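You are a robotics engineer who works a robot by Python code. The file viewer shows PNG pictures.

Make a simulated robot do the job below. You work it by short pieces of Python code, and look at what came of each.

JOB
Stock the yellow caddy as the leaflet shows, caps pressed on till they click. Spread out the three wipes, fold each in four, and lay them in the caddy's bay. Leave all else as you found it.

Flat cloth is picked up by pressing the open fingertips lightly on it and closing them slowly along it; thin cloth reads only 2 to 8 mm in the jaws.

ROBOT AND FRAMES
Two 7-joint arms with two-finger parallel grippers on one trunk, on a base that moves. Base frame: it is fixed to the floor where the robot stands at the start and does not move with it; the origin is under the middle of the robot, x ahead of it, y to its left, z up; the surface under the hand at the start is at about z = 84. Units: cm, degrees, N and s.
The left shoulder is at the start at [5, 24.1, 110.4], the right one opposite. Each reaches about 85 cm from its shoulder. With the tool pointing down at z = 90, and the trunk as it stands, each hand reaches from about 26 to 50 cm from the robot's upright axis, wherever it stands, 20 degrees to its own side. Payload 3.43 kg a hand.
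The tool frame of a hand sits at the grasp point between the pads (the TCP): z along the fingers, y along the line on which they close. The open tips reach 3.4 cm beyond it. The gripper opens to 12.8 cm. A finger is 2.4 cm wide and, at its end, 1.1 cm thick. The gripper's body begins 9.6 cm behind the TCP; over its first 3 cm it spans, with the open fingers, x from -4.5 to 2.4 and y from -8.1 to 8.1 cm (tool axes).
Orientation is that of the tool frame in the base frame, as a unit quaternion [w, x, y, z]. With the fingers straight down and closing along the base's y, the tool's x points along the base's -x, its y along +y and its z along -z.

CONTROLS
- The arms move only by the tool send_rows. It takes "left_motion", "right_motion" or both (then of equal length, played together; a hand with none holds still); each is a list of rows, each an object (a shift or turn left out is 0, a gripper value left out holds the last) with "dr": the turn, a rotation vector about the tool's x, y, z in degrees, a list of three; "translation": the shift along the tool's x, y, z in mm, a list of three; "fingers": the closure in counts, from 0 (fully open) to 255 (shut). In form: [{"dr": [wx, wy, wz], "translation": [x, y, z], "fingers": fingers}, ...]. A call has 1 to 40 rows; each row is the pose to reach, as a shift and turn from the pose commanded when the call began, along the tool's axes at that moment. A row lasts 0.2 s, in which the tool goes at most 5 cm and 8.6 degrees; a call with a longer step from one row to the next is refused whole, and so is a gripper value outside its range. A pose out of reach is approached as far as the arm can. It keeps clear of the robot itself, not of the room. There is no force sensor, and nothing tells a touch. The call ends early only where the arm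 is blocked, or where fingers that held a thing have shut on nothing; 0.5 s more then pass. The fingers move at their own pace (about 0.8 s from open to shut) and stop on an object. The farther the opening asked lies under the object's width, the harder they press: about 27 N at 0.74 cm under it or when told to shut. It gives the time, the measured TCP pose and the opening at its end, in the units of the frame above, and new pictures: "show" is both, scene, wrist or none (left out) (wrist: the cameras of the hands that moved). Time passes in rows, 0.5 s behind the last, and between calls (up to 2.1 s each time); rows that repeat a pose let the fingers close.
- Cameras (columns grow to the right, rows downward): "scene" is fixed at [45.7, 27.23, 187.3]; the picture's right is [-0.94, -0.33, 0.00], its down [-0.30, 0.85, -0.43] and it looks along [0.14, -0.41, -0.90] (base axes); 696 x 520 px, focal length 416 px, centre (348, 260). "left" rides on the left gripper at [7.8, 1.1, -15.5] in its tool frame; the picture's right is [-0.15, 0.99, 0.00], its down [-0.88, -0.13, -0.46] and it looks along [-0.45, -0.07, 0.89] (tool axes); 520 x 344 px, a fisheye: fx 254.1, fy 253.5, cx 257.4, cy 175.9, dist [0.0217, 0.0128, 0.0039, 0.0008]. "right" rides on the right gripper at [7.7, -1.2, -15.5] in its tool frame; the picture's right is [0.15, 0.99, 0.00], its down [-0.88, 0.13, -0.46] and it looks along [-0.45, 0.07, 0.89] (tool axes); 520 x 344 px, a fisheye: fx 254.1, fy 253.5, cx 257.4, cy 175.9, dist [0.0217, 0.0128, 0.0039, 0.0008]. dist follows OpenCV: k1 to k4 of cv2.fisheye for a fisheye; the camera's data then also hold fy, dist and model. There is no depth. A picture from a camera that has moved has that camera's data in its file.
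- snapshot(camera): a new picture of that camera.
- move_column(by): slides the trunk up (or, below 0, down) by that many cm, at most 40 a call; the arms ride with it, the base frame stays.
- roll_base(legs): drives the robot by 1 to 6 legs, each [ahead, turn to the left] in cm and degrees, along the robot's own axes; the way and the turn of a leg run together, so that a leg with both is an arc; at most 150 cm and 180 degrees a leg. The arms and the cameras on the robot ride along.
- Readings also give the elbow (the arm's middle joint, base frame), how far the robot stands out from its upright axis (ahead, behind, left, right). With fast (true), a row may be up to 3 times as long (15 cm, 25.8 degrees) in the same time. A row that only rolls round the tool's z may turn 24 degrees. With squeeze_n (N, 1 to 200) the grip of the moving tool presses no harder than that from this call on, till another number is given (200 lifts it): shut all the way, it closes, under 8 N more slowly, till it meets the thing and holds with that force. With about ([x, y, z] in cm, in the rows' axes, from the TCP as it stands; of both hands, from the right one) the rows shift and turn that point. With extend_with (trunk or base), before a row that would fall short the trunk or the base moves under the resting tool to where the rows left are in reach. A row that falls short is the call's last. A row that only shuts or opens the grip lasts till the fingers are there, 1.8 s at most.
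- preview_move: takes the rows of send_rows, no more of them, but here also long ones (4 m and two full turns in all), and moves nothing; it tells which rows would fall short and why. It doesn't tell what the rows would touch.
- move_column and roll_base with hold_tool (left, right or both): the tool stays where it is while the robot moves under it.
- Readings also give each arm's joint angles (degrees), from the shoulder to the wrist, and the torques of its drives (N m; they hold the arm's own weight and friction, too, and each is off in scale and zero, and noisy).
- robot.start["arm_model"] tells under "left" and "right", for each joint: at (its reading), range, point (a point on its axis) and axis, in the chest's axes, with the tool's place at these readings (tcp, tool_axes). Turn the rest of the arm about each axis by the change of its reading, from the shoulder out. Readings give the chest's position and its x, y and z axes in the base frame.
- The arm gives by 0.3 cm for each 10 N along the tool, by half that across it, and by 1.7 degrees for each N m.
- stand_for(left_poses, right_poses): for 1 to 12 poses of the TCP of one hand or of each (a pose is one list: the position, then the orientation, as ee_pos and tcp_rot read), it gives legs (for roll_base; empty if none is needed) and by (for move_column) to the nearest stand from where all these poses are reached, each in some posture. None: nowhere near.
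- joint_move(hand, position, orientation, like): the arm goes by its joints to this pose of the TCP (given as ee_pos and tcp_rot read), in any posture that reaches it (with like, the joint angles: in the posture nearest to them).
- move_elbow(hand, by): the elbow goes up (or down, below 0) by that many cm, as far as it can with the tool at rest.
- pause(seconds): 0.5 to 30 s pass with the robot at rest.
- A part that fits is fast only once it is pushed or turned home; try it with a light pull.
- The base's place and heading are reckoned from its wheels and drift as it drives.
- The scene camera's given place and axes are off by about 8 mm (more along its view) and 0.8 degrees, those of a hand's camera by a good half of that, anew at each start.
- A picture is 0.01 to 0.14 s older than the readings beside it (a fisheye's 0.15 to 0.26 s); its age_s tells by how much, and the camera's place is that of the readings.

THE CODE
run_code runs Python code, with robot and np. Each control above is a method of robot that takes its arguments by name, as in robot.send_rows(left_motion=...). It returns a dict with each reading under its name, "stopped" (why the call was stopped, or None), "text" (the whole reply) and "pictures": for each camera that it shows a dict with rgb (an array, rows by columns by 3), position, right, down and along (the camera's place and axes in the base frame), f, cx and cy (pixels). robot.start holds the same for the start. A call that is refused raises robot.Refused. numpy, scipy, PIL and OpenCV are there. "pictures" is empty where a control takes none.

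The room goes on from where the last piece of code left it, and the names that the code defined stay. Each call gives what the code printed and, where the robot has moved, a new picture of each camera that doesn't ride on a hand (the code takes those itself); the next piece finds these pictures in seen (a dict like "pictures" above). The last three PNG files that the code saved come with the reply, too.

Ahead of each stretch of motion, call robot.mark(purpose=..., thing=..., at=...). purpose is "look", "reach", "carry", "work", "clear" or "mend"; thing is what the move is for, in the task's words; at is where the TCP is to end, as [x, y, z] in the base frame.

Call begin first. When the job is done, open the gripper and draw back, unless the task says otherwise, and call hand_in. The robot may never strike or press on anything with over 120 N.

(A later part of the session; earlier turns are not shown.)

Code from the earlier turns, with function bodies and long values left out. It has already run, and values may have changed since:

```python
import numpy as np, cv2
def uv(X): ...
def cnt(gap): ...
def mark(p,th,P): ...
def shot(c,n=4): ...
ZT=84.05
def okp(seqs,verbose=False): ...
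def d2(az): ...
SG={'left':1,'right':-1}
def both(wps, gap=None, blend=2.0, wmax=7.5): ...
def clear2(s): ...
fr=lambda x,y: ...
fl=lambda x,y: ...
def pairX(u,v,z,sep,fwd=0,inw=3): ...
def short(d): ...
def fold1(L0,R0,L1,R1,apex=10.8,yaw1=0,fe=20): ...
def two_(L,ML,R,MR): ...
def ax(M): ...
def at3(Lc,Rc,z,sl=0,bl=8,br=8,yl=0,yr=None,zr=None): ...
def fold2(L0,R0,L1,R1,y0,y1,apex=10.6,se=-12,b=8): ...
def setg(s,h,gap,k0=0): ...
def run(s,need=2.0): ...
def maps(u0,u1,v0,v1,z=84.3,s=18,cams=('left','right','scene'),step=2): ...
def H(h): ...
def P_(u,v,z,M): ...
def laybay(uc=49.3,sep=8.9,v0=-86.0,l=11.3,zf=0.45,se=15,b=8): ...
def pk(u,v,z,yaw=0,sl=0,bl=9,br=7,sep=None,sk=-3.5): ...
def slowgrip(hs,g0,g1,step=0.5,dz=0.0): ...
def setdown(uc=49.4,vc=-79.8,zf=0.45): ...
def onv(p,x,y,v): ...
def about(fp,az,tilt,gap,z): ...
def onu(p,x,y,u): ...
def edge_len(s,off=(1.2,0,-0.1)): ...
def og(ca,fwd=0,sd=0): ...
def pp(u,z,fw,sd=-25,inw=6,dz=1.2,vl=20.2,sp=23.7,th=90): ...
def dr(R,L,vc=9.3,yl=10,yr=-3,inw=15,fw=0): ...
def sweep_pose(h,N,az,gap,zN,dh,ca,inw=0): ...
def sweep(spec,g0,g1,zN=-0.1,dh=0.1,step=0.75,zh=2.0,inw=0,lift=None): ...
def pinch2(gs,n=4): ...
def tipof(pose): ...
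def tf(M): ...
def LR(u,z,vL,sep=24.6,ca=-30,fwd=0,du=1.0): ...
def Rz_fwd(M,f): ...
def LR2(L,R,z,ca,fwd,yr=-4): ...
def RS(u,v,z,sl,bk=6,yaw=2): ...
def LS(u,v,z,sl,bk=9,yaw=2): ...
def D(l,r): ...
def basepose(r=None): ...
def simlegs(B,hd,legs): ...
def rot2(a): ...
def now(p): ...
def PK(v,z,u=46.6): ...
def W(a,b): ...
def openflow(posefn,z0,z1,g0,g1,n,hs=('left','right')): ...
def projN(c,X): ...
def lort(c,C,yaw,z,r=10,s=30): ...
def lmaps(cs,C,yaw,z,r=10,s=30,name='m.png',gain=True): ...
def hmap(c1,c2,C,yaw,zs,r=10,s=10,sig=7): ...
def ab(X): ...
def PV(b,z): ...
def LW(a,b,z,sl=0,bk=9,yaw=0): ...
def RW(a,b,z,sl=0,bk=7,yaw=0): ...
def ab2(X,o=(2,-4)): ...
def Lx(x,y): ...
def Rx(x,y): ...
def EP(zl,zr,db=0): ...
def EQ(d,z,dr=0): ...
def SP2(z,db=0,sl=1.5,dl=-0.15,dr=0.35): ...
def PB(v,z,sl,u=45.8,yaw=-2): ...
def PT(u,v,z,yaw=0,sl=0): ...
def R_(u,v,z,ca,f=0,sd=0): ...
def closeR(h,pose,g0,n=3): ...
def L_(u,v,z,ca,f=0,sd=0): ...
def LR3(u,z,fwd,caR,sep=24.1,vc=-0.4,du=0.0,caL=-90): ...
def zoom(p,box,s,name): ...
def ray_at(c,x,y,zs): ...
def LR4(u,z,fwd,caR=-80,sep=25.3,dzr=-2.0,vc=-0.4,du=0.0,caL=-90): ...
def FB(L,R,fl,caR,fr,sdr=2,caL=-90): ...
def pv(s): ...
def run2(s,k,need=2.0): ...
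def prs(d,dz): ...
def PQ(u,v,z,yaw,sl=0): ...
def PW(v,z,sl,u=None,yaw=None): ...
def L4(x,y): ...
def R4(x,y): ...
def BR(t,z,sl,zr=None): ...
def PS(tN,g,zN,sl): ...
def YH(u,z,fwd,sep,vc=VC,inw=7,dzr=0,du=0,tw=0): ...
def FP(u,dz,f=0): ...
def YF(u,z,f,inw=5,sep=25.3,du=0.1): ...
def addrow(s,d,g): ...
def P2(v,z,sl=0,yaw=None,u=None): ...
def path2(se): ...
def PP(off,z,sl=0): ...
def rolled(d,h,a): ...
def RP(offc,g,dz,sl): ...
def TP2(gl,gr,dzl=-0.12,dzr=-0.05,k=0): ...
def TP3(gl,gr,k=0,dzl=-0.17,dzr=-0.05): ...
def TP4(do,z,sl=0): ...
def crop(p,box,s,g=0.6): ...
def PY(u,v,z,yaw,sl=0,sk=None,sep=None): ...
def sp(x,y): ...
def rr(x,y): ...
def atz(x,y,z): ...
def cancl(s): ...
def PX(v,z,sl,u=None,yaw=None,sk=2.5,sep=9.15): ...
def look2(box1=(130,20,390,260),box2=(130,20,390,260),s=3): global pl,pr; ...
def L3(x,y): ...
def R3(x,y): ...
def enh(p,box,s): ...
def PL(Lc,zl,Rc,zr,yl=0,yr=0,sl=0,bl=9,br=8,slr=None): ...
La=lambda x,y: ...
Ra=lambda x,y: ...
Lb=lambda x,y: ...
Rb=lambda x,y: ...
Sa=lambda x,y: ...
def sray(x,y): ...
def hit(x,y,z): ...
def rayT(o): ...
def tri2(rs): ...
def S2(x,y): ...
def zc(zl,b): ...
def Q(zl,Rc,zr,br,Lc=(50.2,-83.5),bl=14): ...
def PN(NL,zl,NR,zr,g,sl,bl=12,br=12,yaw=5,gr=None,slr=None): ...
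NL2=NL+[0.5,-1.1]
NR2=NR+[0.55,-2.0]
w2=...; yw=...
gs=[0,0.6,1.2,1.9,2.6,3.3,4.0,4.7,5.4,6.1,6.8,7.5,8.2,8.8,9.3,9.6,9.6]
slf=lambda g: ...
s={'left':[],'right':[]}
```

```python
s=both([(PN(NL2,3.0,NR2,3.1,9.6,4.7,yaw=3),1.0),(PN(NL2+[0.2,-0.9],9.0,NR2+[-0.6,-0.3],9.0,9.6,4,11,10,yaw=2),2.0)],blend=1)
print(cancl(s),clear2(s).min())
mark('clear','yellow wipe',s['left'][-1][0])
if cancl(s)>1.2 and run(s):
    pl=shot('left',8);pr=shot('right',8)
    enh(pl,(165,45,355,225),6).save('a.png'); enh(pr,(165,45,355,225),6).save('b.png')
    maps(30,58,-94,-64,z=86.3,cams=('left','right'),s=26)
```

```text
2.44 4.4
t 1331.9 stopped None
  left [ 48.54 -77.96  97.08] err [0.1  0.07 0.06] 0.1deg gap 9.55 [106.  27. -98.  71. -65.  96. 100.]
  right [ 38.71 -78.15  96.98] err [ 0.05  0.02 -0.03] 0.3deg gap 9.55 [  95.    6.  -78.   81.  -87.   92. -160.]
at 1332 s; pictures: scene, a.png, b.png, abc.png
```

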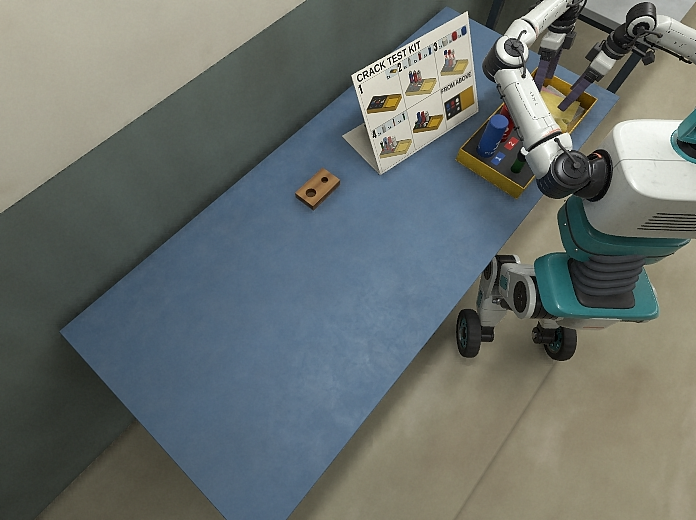

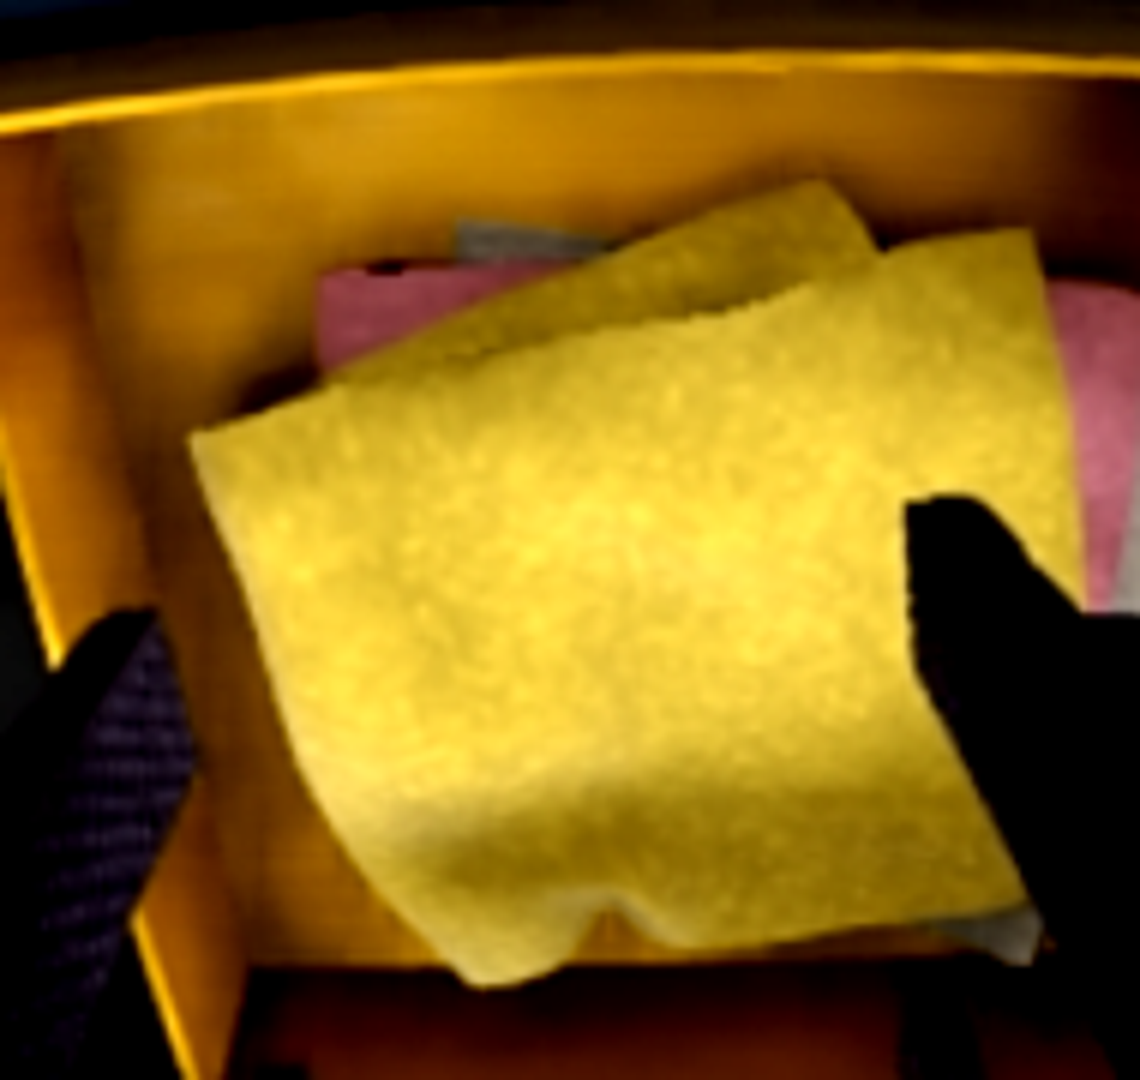

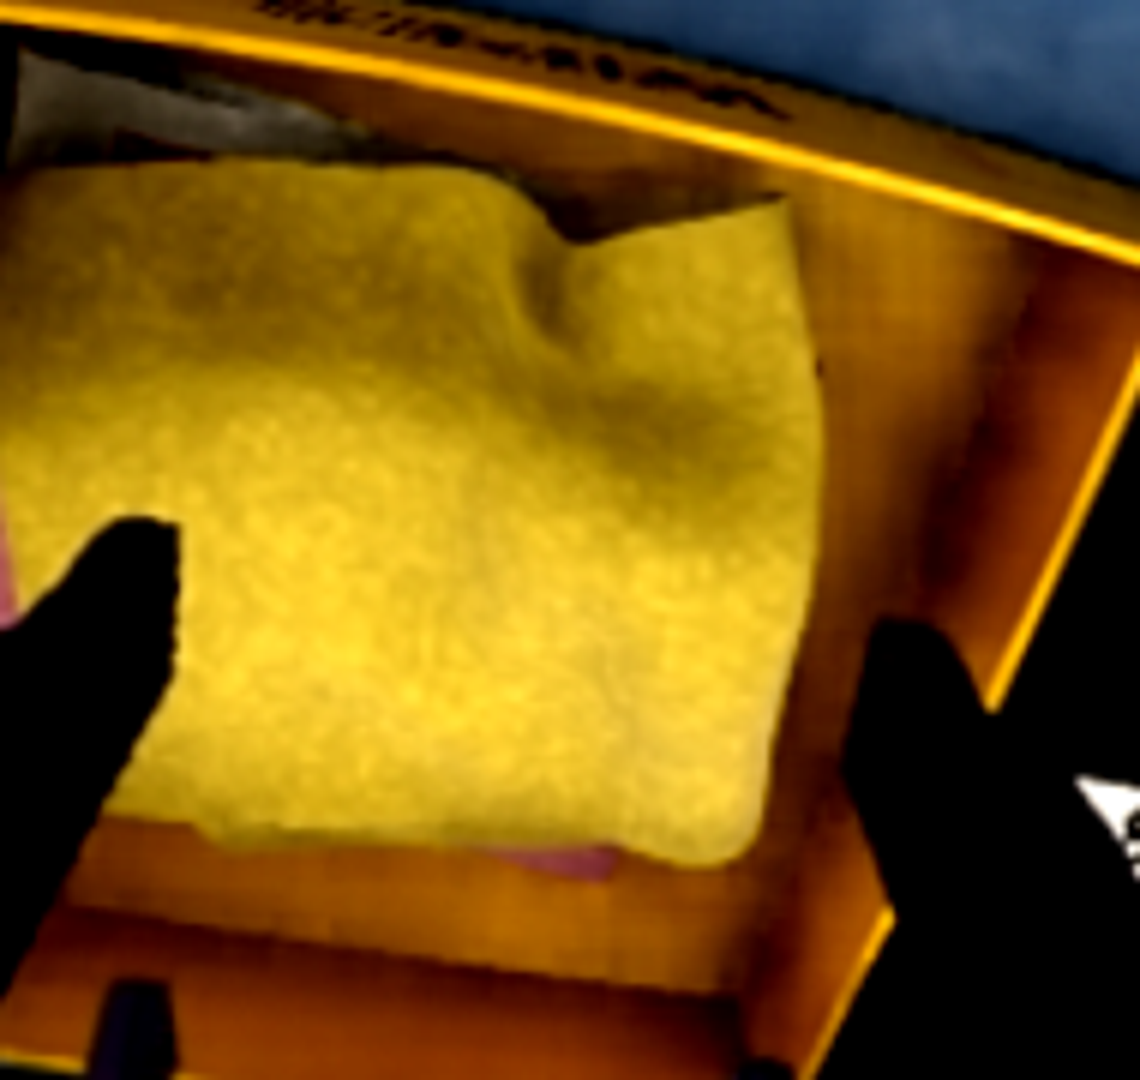

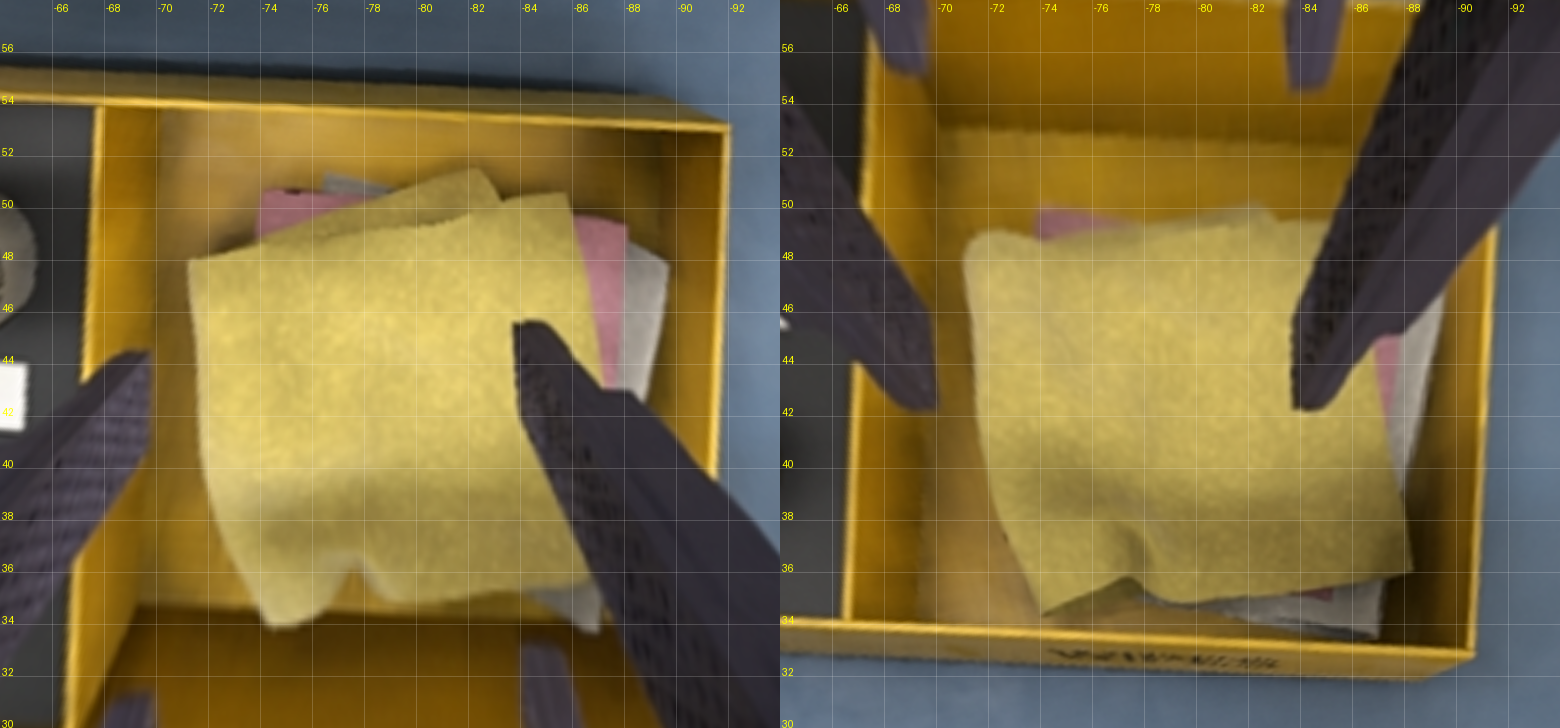

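```python
def PN2(L,R):
    # each: (N, zlow, gap, side lean, back lean, yaw)
    o=[]
    for N,z,g,sl,b,yw in (L,R):
        r=g/2+1.1; c=np.array(N)+d2(yw+90)*r*np.cos(np.radians(sl))
        o.append((c,z+r*np.sin(np.radians(sl))+1.2*np.sin(np.radians(b))))
    return PL(o[0][0],o[0][1],o[1][0],o[1][1],L[5],R[5],L[3],L[4],R[4],R[3])
NLa=np.array([47.6,-87.85]); NRa=np.array([37.3,-81.4])
s=both([(PN2((NLa+[0,0.8],6.5,1.0,5,11,-8),(NRa,6.0,0,8,10,3)),1.6),(PN2((NLa,2.6,1.0,5,11,-9),(NRa,2.8,0,10,10,3)),1.2),(PN2((NLa,0.64,1.0,5,11,-9),(NRa,1.1,0,10,10,3)),0.6)],blend=0.8)
s['left']=[(r[0],r[1],cnt(1.0)) for r in s['left']]; s['right']=[(r[0],r[1],255) for r in s['right']]
print(len(s['left']),cancl(s),clear2(s).min())
# wall clearance of the left fingers (gap 1.0): rows against the end wall
mark('mend','yellow wipe',s['left'][-1][0])
print(okp(s)); print([ (np.round(uv(r[0])-[0,0,ZT],1)) for r in s['left']])
```

```text
13 7.44 4.5
True
[array([ 48.4, -79. ,  12.6]), array([ 48.4, -80.4,  12.1]), array([ 48.5, -81.9,  11.6]), array([ 48.5, -83.3,  11.1]), array([ 48.5, -84.8,  10.6]), array([ 48.5, -85.9,   9.9]), array([ 48.5, -86.2,   8.7]), array([ 48.5, -86.4,   7.6]), array([ 48.5, -86.6,   6.5]), array([ 48.5, -86.7,   5.8]), array([ 48.5, -86.7,   5.2]), array([ 48.5, -86.7,   4.7]), array([ 48.5, -86.7,   4.3])]
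at 1332 s; pictures: scene
```

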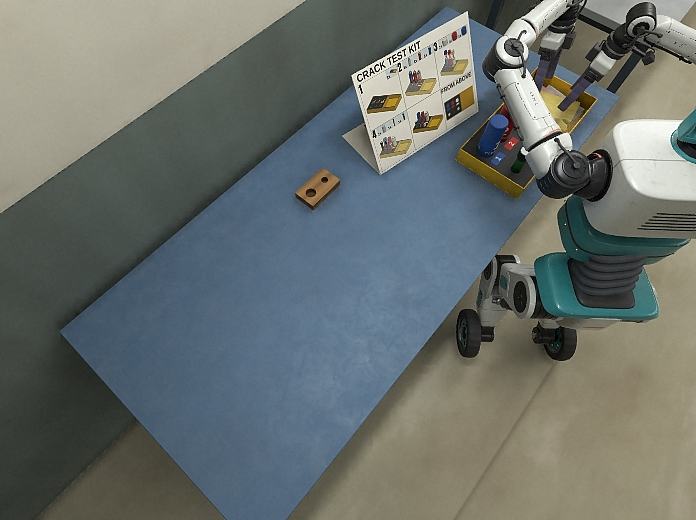

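```python
if run(s):
    look2((80,40,440,260),(80,40,440,260),2); maps(30,58,-94,-64,z=85.8,cams=('left','right'),s=24)
```

```text
t 1334.9 stopped None
  left [ 48.54 -86.73  88.54] err [ 0.05 -0.06  0.17] 0.1deg gap 0.98 [  94.    2. -100.   29.  -69.   97.   72.]
  right [ 36.71 -80.84  88.98] err [0.06 0.09 0.14] 0.4deg gap 0.0 [  85.   13.  -80.   83.  -89.   86. -167.]
at 1335 s; pictures: scene, w.png, abc.png
```

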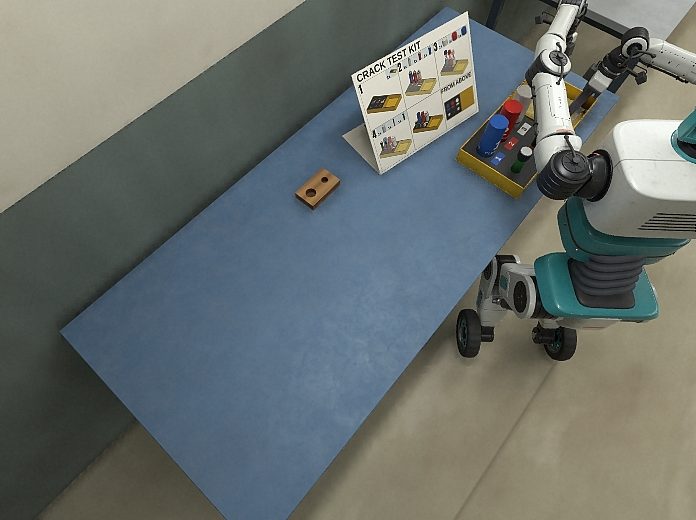

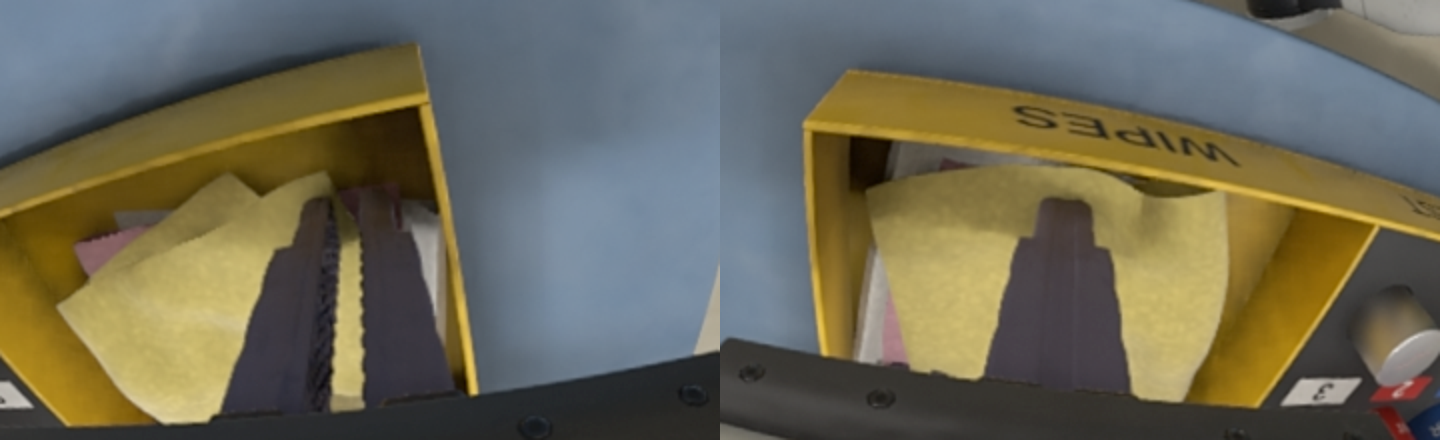

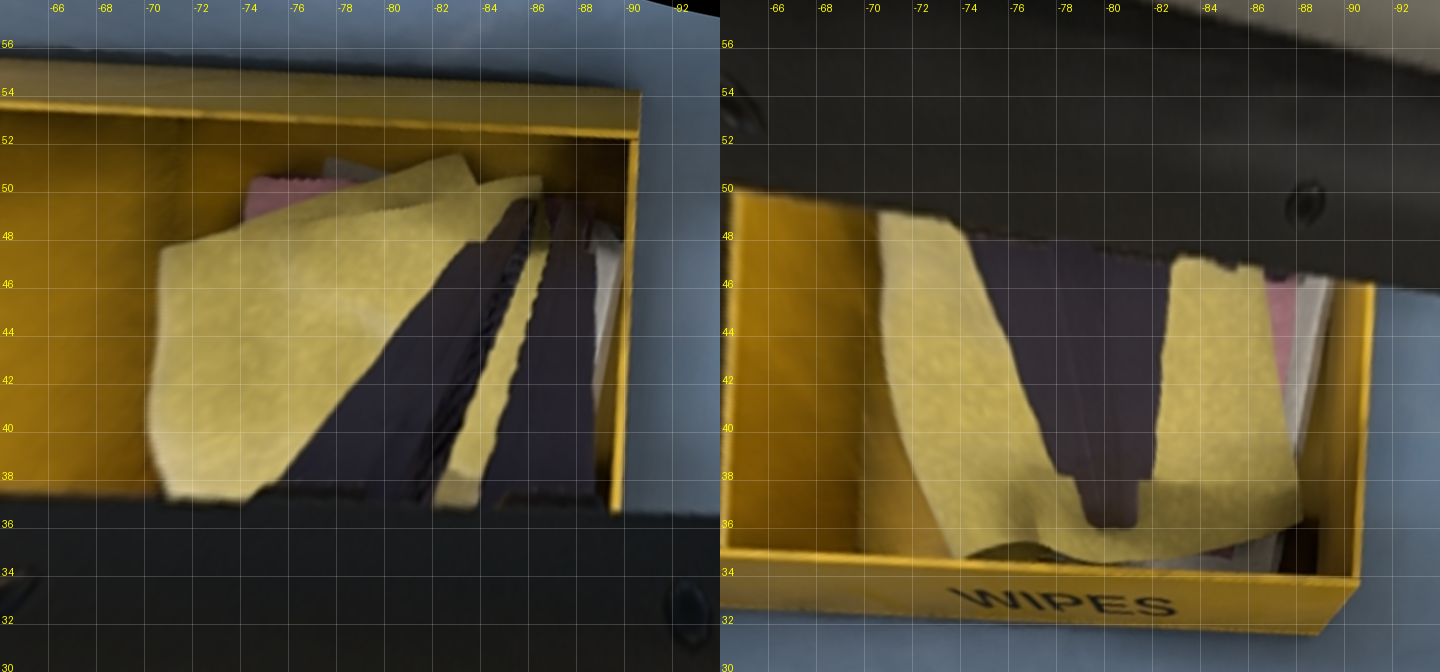

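```python
gs=[1.0,1.0,1.5,2.0,2.5,3.0,3.5,4.0,4.0]
sls=[4,3.2,3.0,3.0,3.0,3.2,3.4,3.6,3.6]
s={'left':[],'right':[]}
for i,g in enumerate(gs):
    addrow(s,PN2((NLa,0.64,g,sls[i],11,-9),(NRa,1.1,0,10,10,3)),{'left':gs[min(i+1,len(gs)-1)],'right':0})
mark('mend','yellow wipe',s['left'][-1][0])
if run(s):
    look2((80,40,440,260),(80,40,440,260),2); maps(30,58,-94,-64,z=85.8,cams=('left','right'),s=24)
```

```text
t 1336.8 stopped None
  left [ 48.73 -85.11  88.58] err [ 0.01 -0.01  0.14] 0.5deg gap 3.98 [  95.   11. -100.   45.  -70.   93.   79.]
  right [ 36.71 -80.84  88.99] err [0.06 0.09 0.15] 0.4deg gap 0.0 [  85.   13.  -80.   83.  -89.   86. -167.]
at 1337 s; pictures: scene, w.png, abc.png
```

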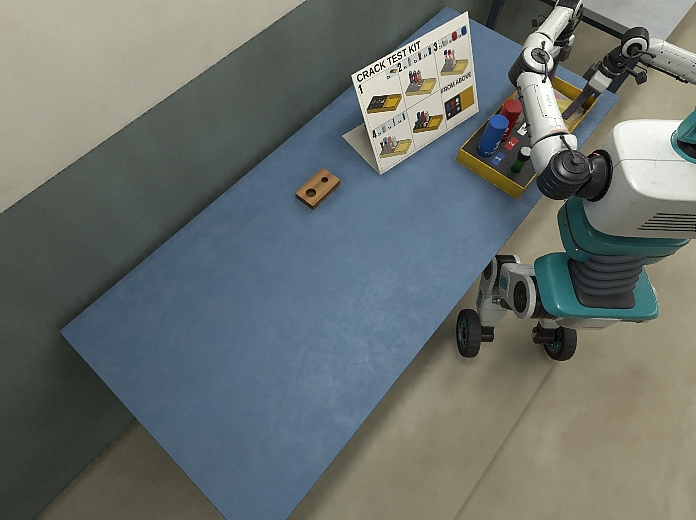

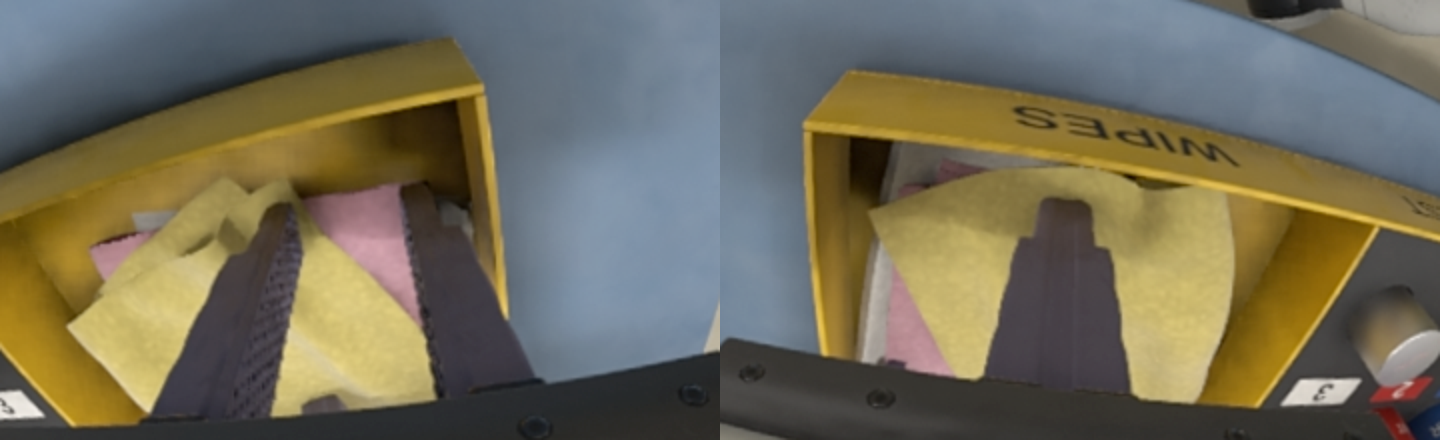

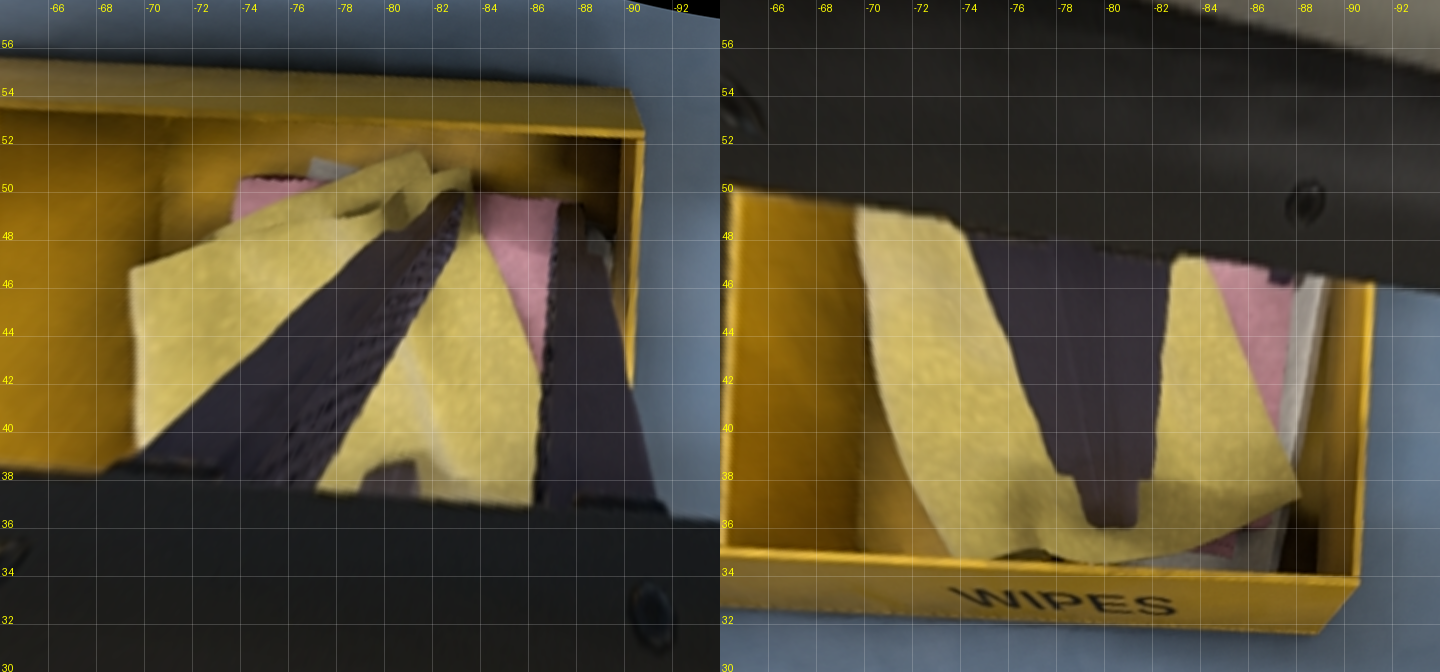

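```python
NLb=np.array([47.9,-82.1]); R0=(NRa,1.1,0,10,10,3)
s=both([(PN2((NLa+[0,0.2],2.6,4.0,3.6,11,-8),R0),1.0),(PN2((NLb+[0,-0.6],3.6,0,8,12,8),R0),1.5),(PN2((NLb,2.3,0,10,12,11),R0),1.0),(PN2((NLb,0.9,0,10,12,11),R0),0.6)],blend=0.6)
n=len(s['left'])
s['left']=[(r[0],r[1],cnt(4.0) if i<1 else 255) for i,r in enumerate(s['left'])]; s['right']=[(r[0],r[1],255) for r in s['right']]
print(n,cancl(s),clear2(s).min())
mark('mend','yellow wipe',s['left'][-1][0])
if run(s):
    look2((80,40,440,260),(80,40,440,260),2); maps(30,58,-94,-64,z=85.8,cams=('left','right'),s=24)
```

```text
9 7.24 5.4
t 1338.9 stopped None
  left [ 48.41 -81.45  88.82] err [0.02 0.03 0.13] 0.2deg gap 0.0 [  97.   17. -101.   56.  -67.   93.  104.]
  right [ 36.71 -80.85  88.99] err [0.05 0.08 0.15] 0.5deg gap 0.0 [  85.   13.  -80.   83.  -89.   86. -167.]
at 1339 s; pictures: scene, w.png, abc.png
```

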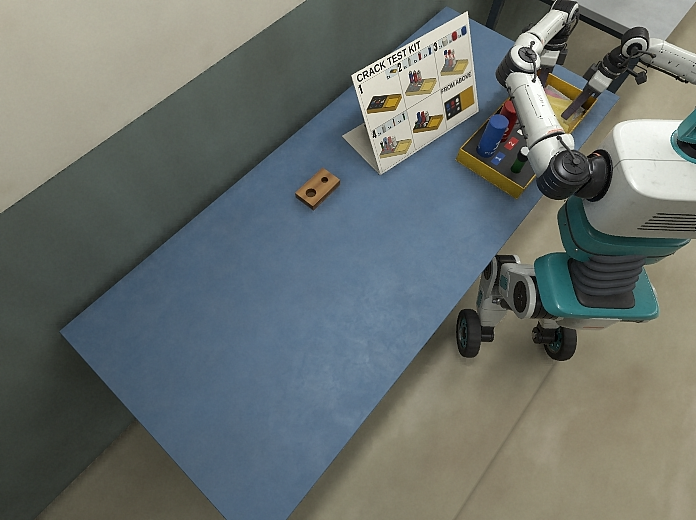

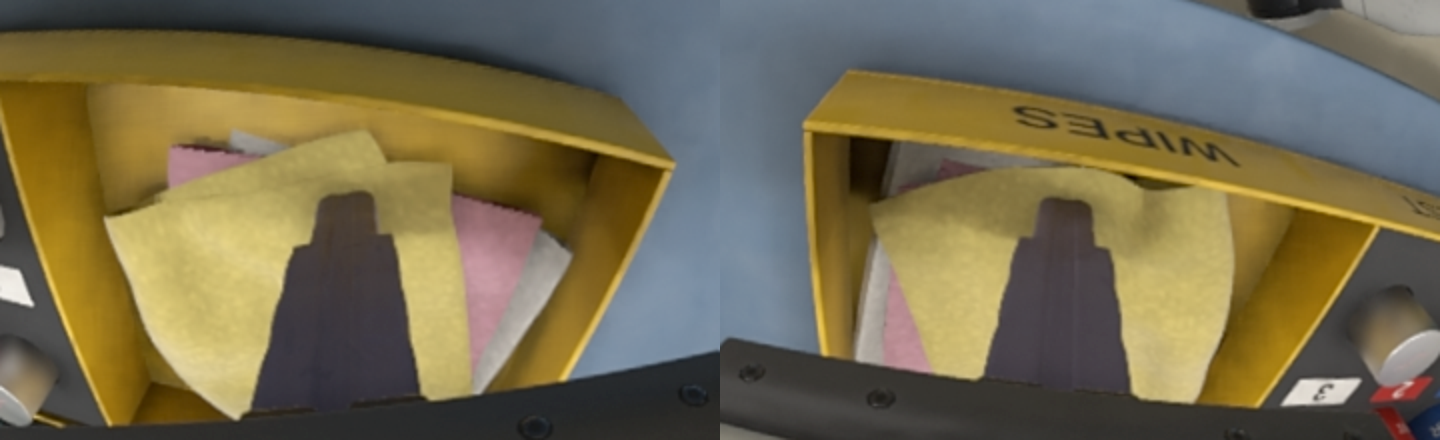

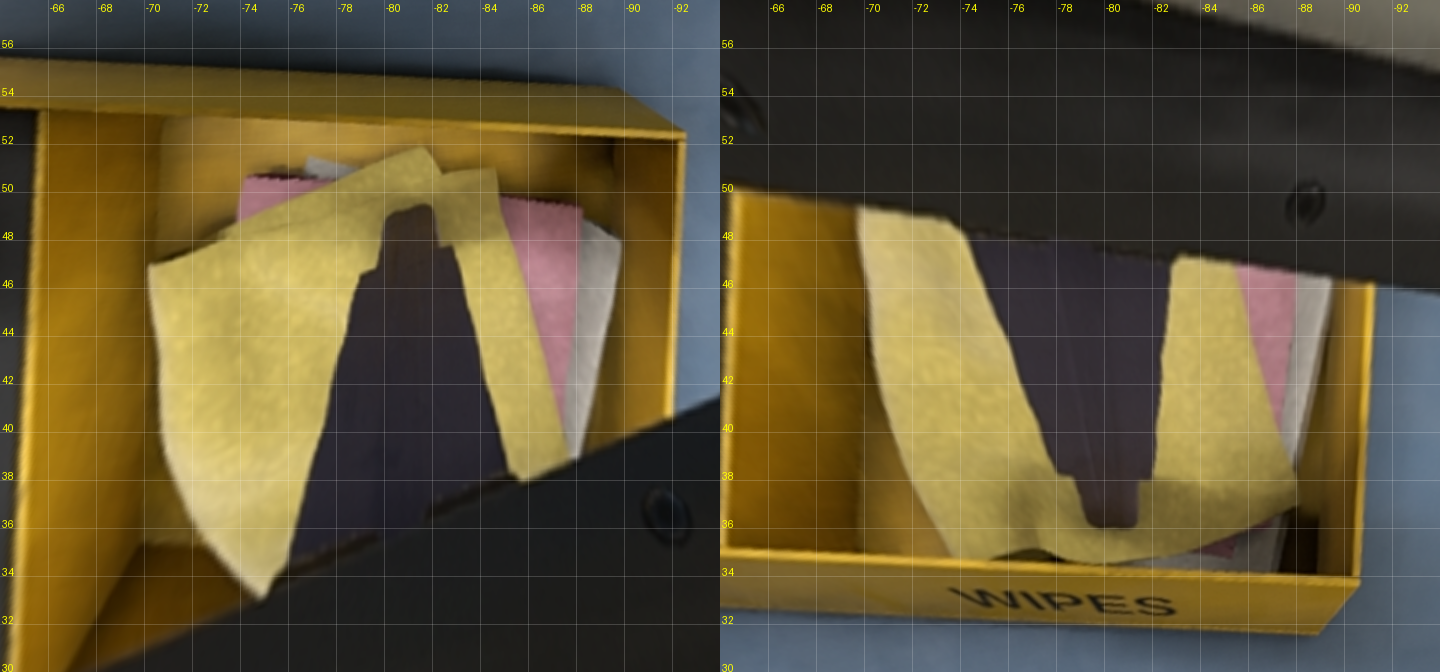

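```python
gs=[0,0.6,1.2,1.9,2.6,3.3,4.0,4.7,5.4,6.1,6.7,6.7]
slf=lambda g: np.interp(g,[0,3,6.7],[10,6.5,4.0])
s={'left':[],'right':[]}
for i,g in enumerate(gs):
    addrow(s,PN2((NLb,0.9,0,10,12,11),(NRa,1.08,g,slf(g),10,3)),{'left':0,'right':gs[min(i+1,len(gs)-1)]})
print(cancl(s),clear2(s).min())
mark('work','yellow wipe',s['right'][-1][0])
if run(s):
    look2((80,40,440,260),(80,40,440,260),2); maps(30,58,-94,-64,z=85.8,cams=('left','right'),s=24)
```

```text
7.24 5.4
t 1342.5 stopped None
  left [ 48.42 -81.45  88.81] err [0.03 0.03 0.12] 0.2deg gap 0.0 [  97.   17. -101.   56.  -67.   93.  104.]
  right [ 36.53 -77.28  89.11] err [ 0.06 -0.05  0.12] 0.6deg gap 6.64 [  87.   11.  -83.   91.  -94.   86. -156.]
at 1342 s; pictures: scene, w.png, abc.png
```

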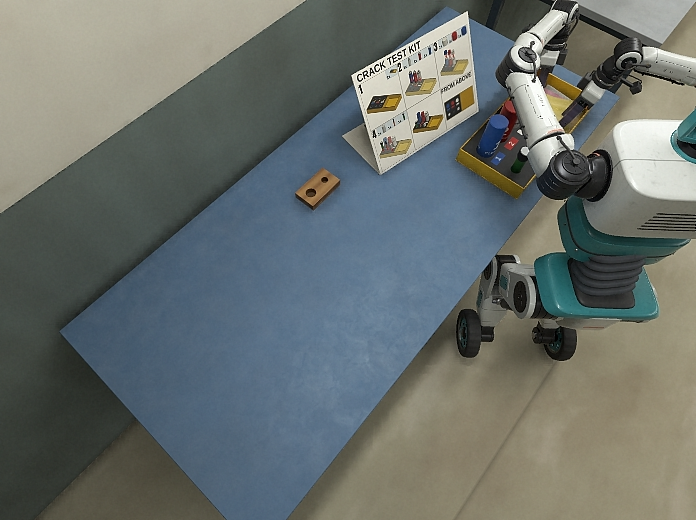

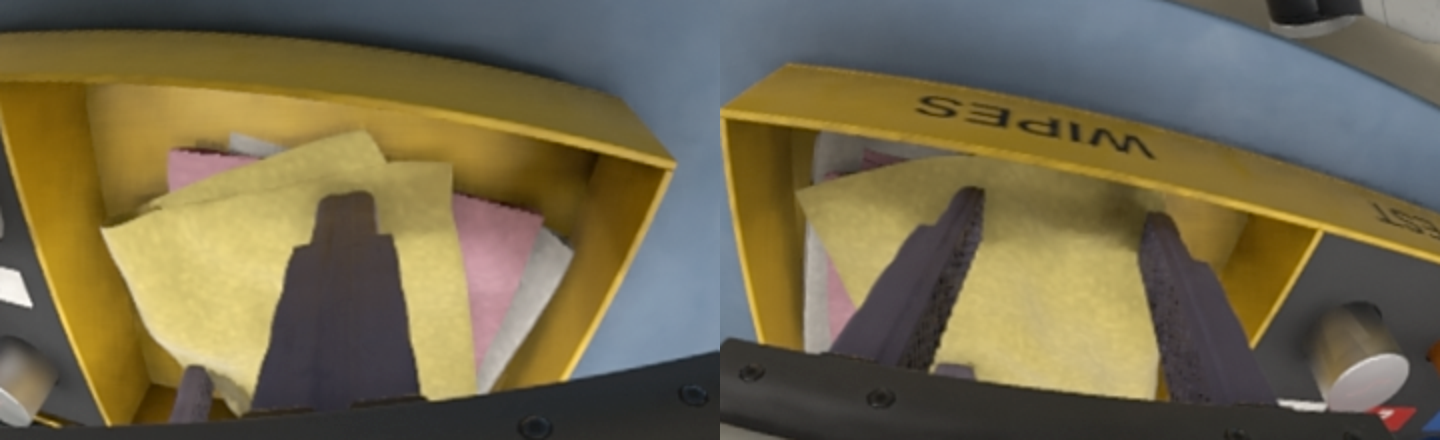

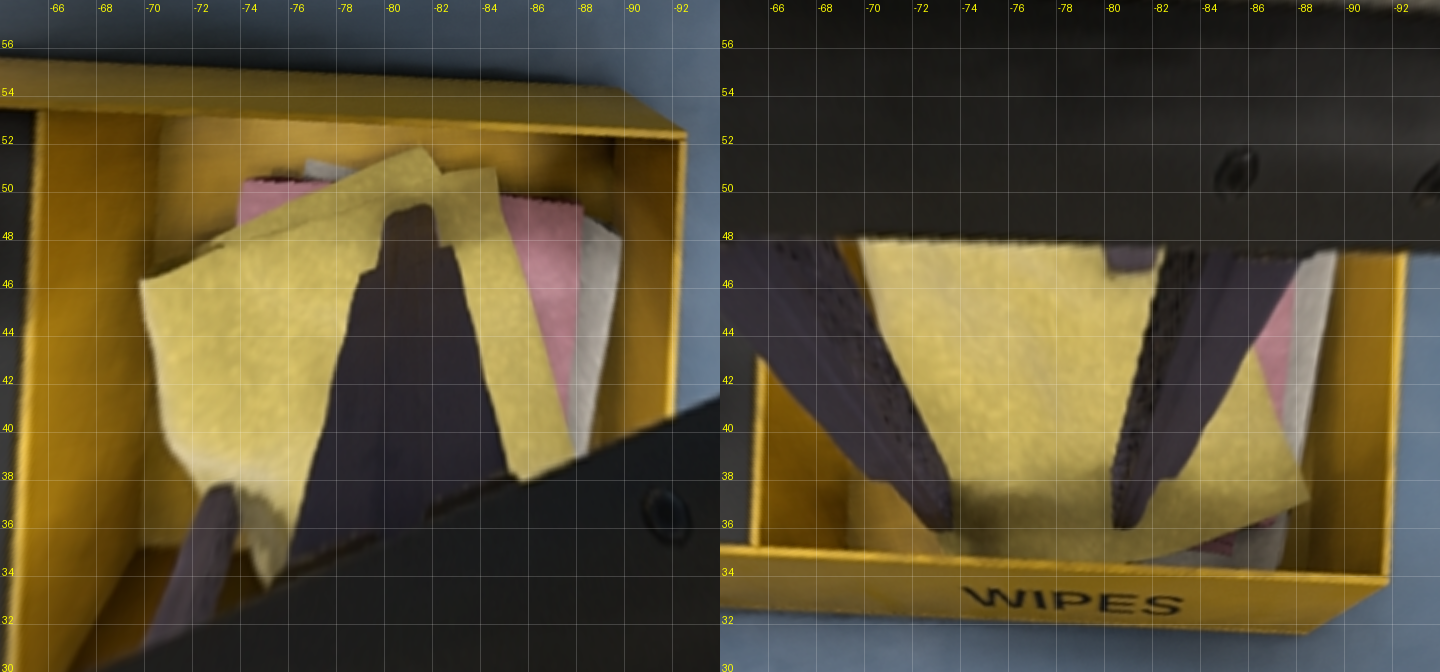

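```python
w1=PN2((NLb,3.4,0,9,12,10),(NRa+[0.2,0],3.4,6.7,4,10,3))
w2=PL((48.2,-80.0),8.0,(38.2,-78.6),8.0,4,1,5,10,9)
w3=PL((48.6,-79.6),12.0,(38.4,-79.0),12.0,0,0,3,9,8)
s=both([(w1,1.0),(w2,2.0),(w3,2.2)],blend=1.2)
s['left']=[(r[0],r[1],255 if i<4 else cnt(10.5)) for i,r in enumerate(s['left'])]; s['right']=[(r[0],r[1],cnt(6.7) if i<4 else cnt(10.5)) for i,r in enumerate(s['right'])]
print(len(s['left']),cancl(s),clear2(s).min(),[round(r[0][2]-ZT-3.4,1) for r in s['left']])
mark('clear','yellow wipe',s['left'][-1][0])
if cancl(s)>1.5 and run(s):
    robot.pause(seconds=0.5) if False else None
    pl=shot('left',8);pr=shot('right',8)
    crop(pl,(150,30,370,210),5,0.9).save('a.png'); crop(pr,(150,30,370,210),5,0.9).save('b.png')
    maps(30,58,-94,-64,z=86.3,cams=('left','right'),s=26)
```

```text
8 7.04 4.7 [np.float64(1.8), np.float64(2.7), np.float64(3.7), np.float64(5.4), np.float64(7.2), np.float64(9.2), np.float64(11.2), np.float64(12.0)]
t 1344.6 stopped None
  left [ 49.16 -79.76  99.43] err [0.03 0.02 0.03] 0.1deg gap 10.47 [107.  23. -97.  64. -67.  99.  96.]
  right [ 37.96 -79.17  99.38] err [ 0.04  0.   -0.03] 0.1deg gap 10.53 [  98.    6.  -77.   78.  -85.   97. -160.]
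at 1345 s; pictures: scene, a.png, b.png, abc.png
```

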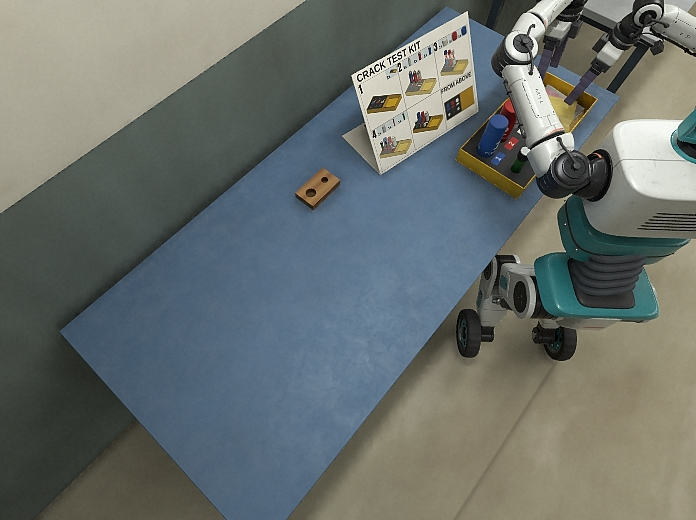

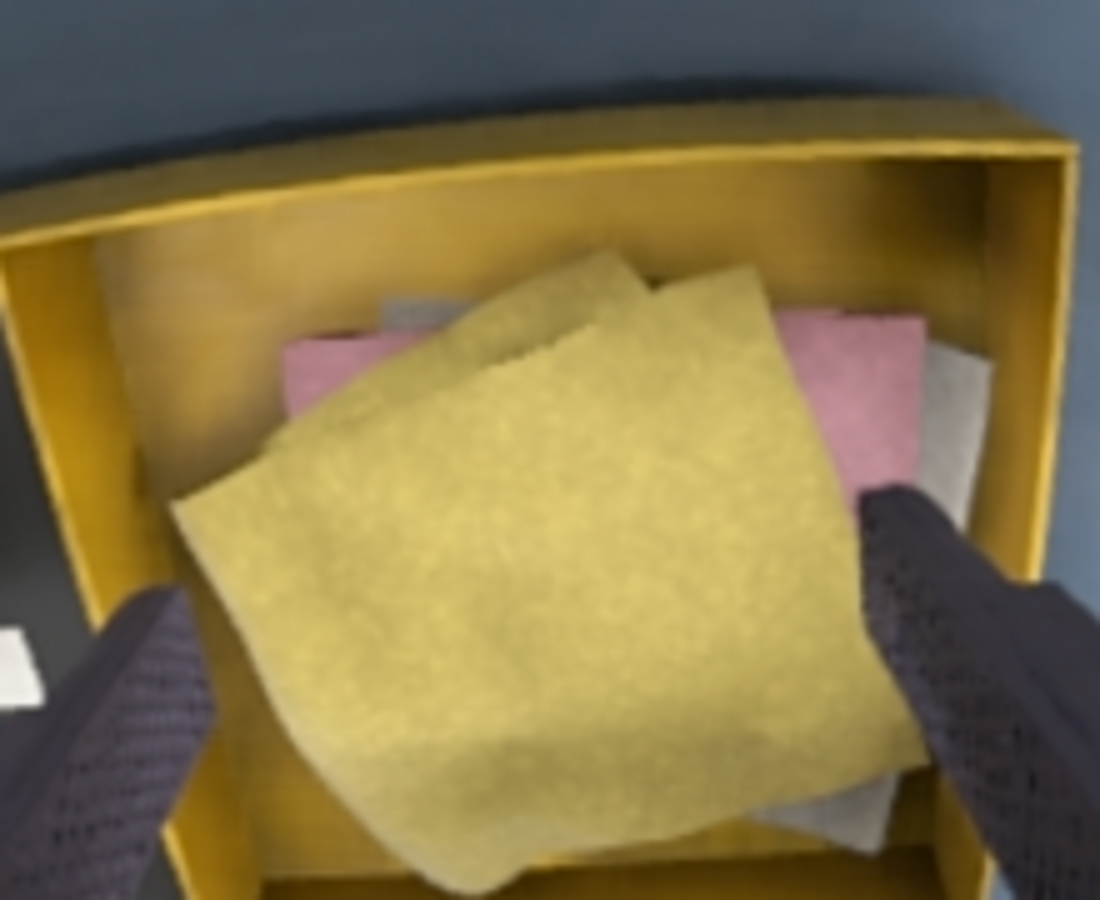

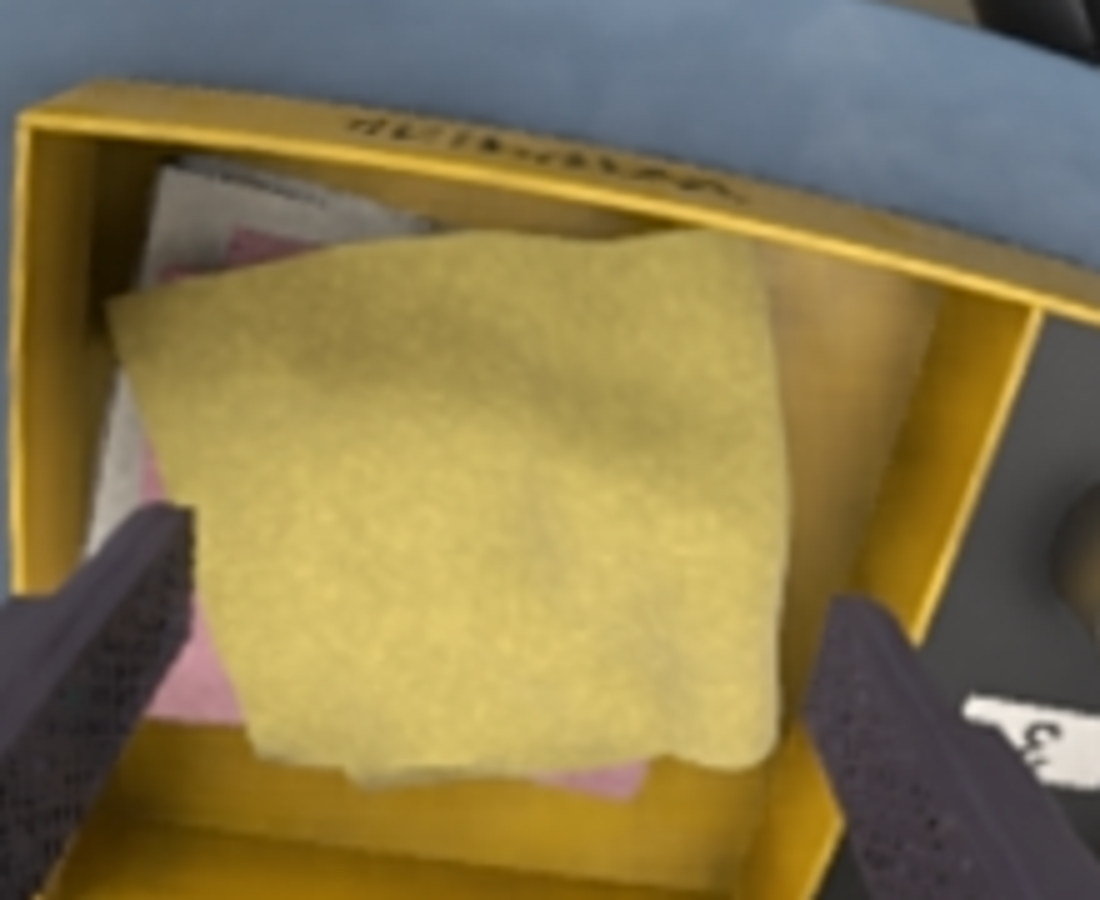

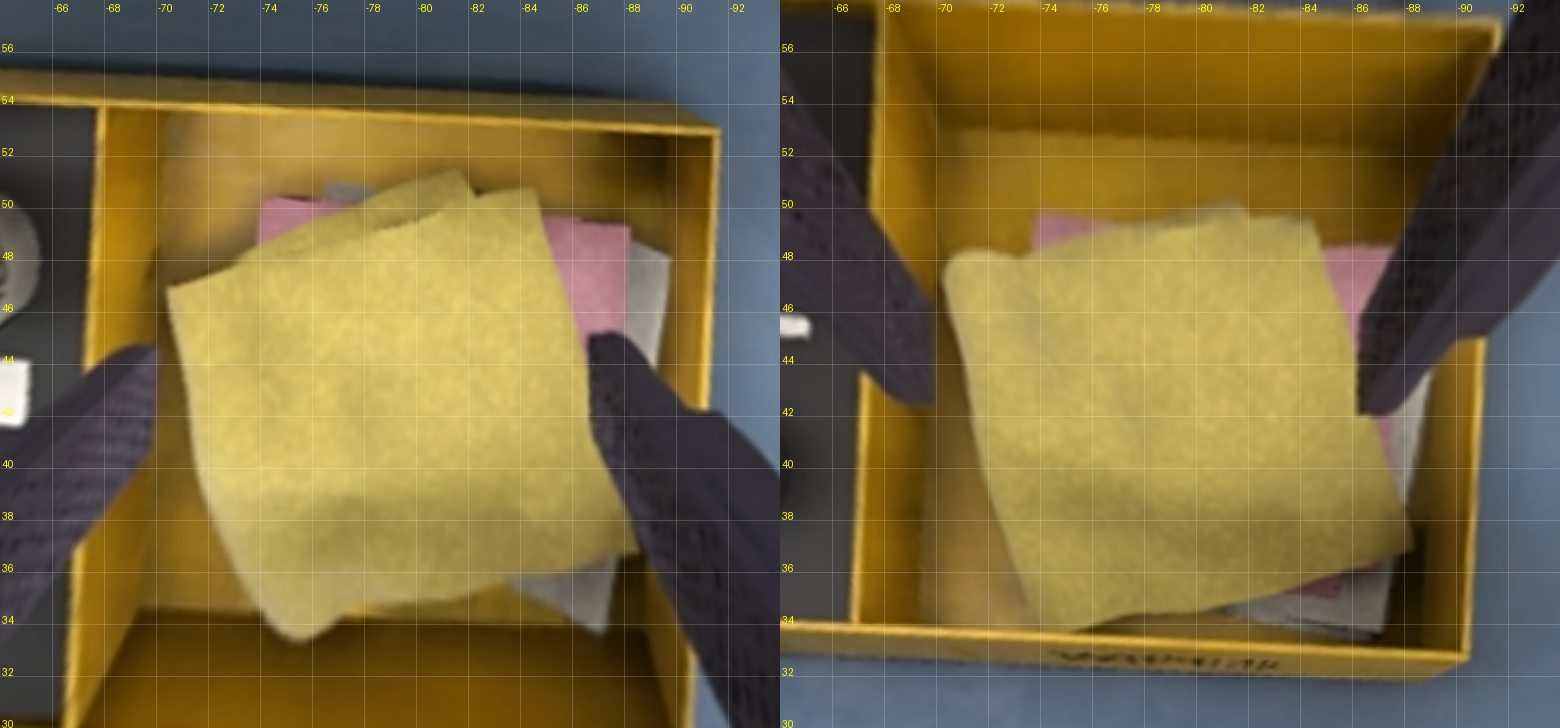

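```python
w1=PL((45.5,-81.0),20.0,(34.0,-80.5),19.0,-3,-4,0,7,7)
w2=PL((36.5,-80.0),27.0,(21.0,-84.0),25.0,-8,-12,0,3,3)
s=both([(w1,2.6),(w2,2.8)],blend=3)
for h in SG: s[h]=[(r[0],r[1],cnt(10.5) if i<3 else 0) for i,r in enumerate(s[h])]
print(len(s['left']),cancl(s),clear2(s).min(),okp(s))
mark('clear','yellow caddy',s['left'][-1][0])
if cancl(s)>2 and run(s):
    pl=shot('left',8);pr=shot('right',8);ps=shot('scene',8)
    crop(pl,(0,0,520,344),2.5,0.9).save('a.png'); crop(pr,(0,0,520,344),2.5,0.9).save('b.png'); crop(ps,(330,0,640,210),5,1.0).save('s.png')
```

```text
12 8.58 4.6 True
t 1347.5 stopped None
  left [ 36.71 -79.99 114.48] err [0.03 0.04 0.03] 0.2deg gap 12.77 [126.  10. -95.  63. -56. 106. 103.]
  right [ 20.84 -83.99 112.47] err [ 0.02 -0.02  0.02] 0.3deg gap 12.8 [ 121.   30.  -82.   94.  -62.  108. -151.]
at 1347 s; pictures: scene, a.png, b.png, s.png
```

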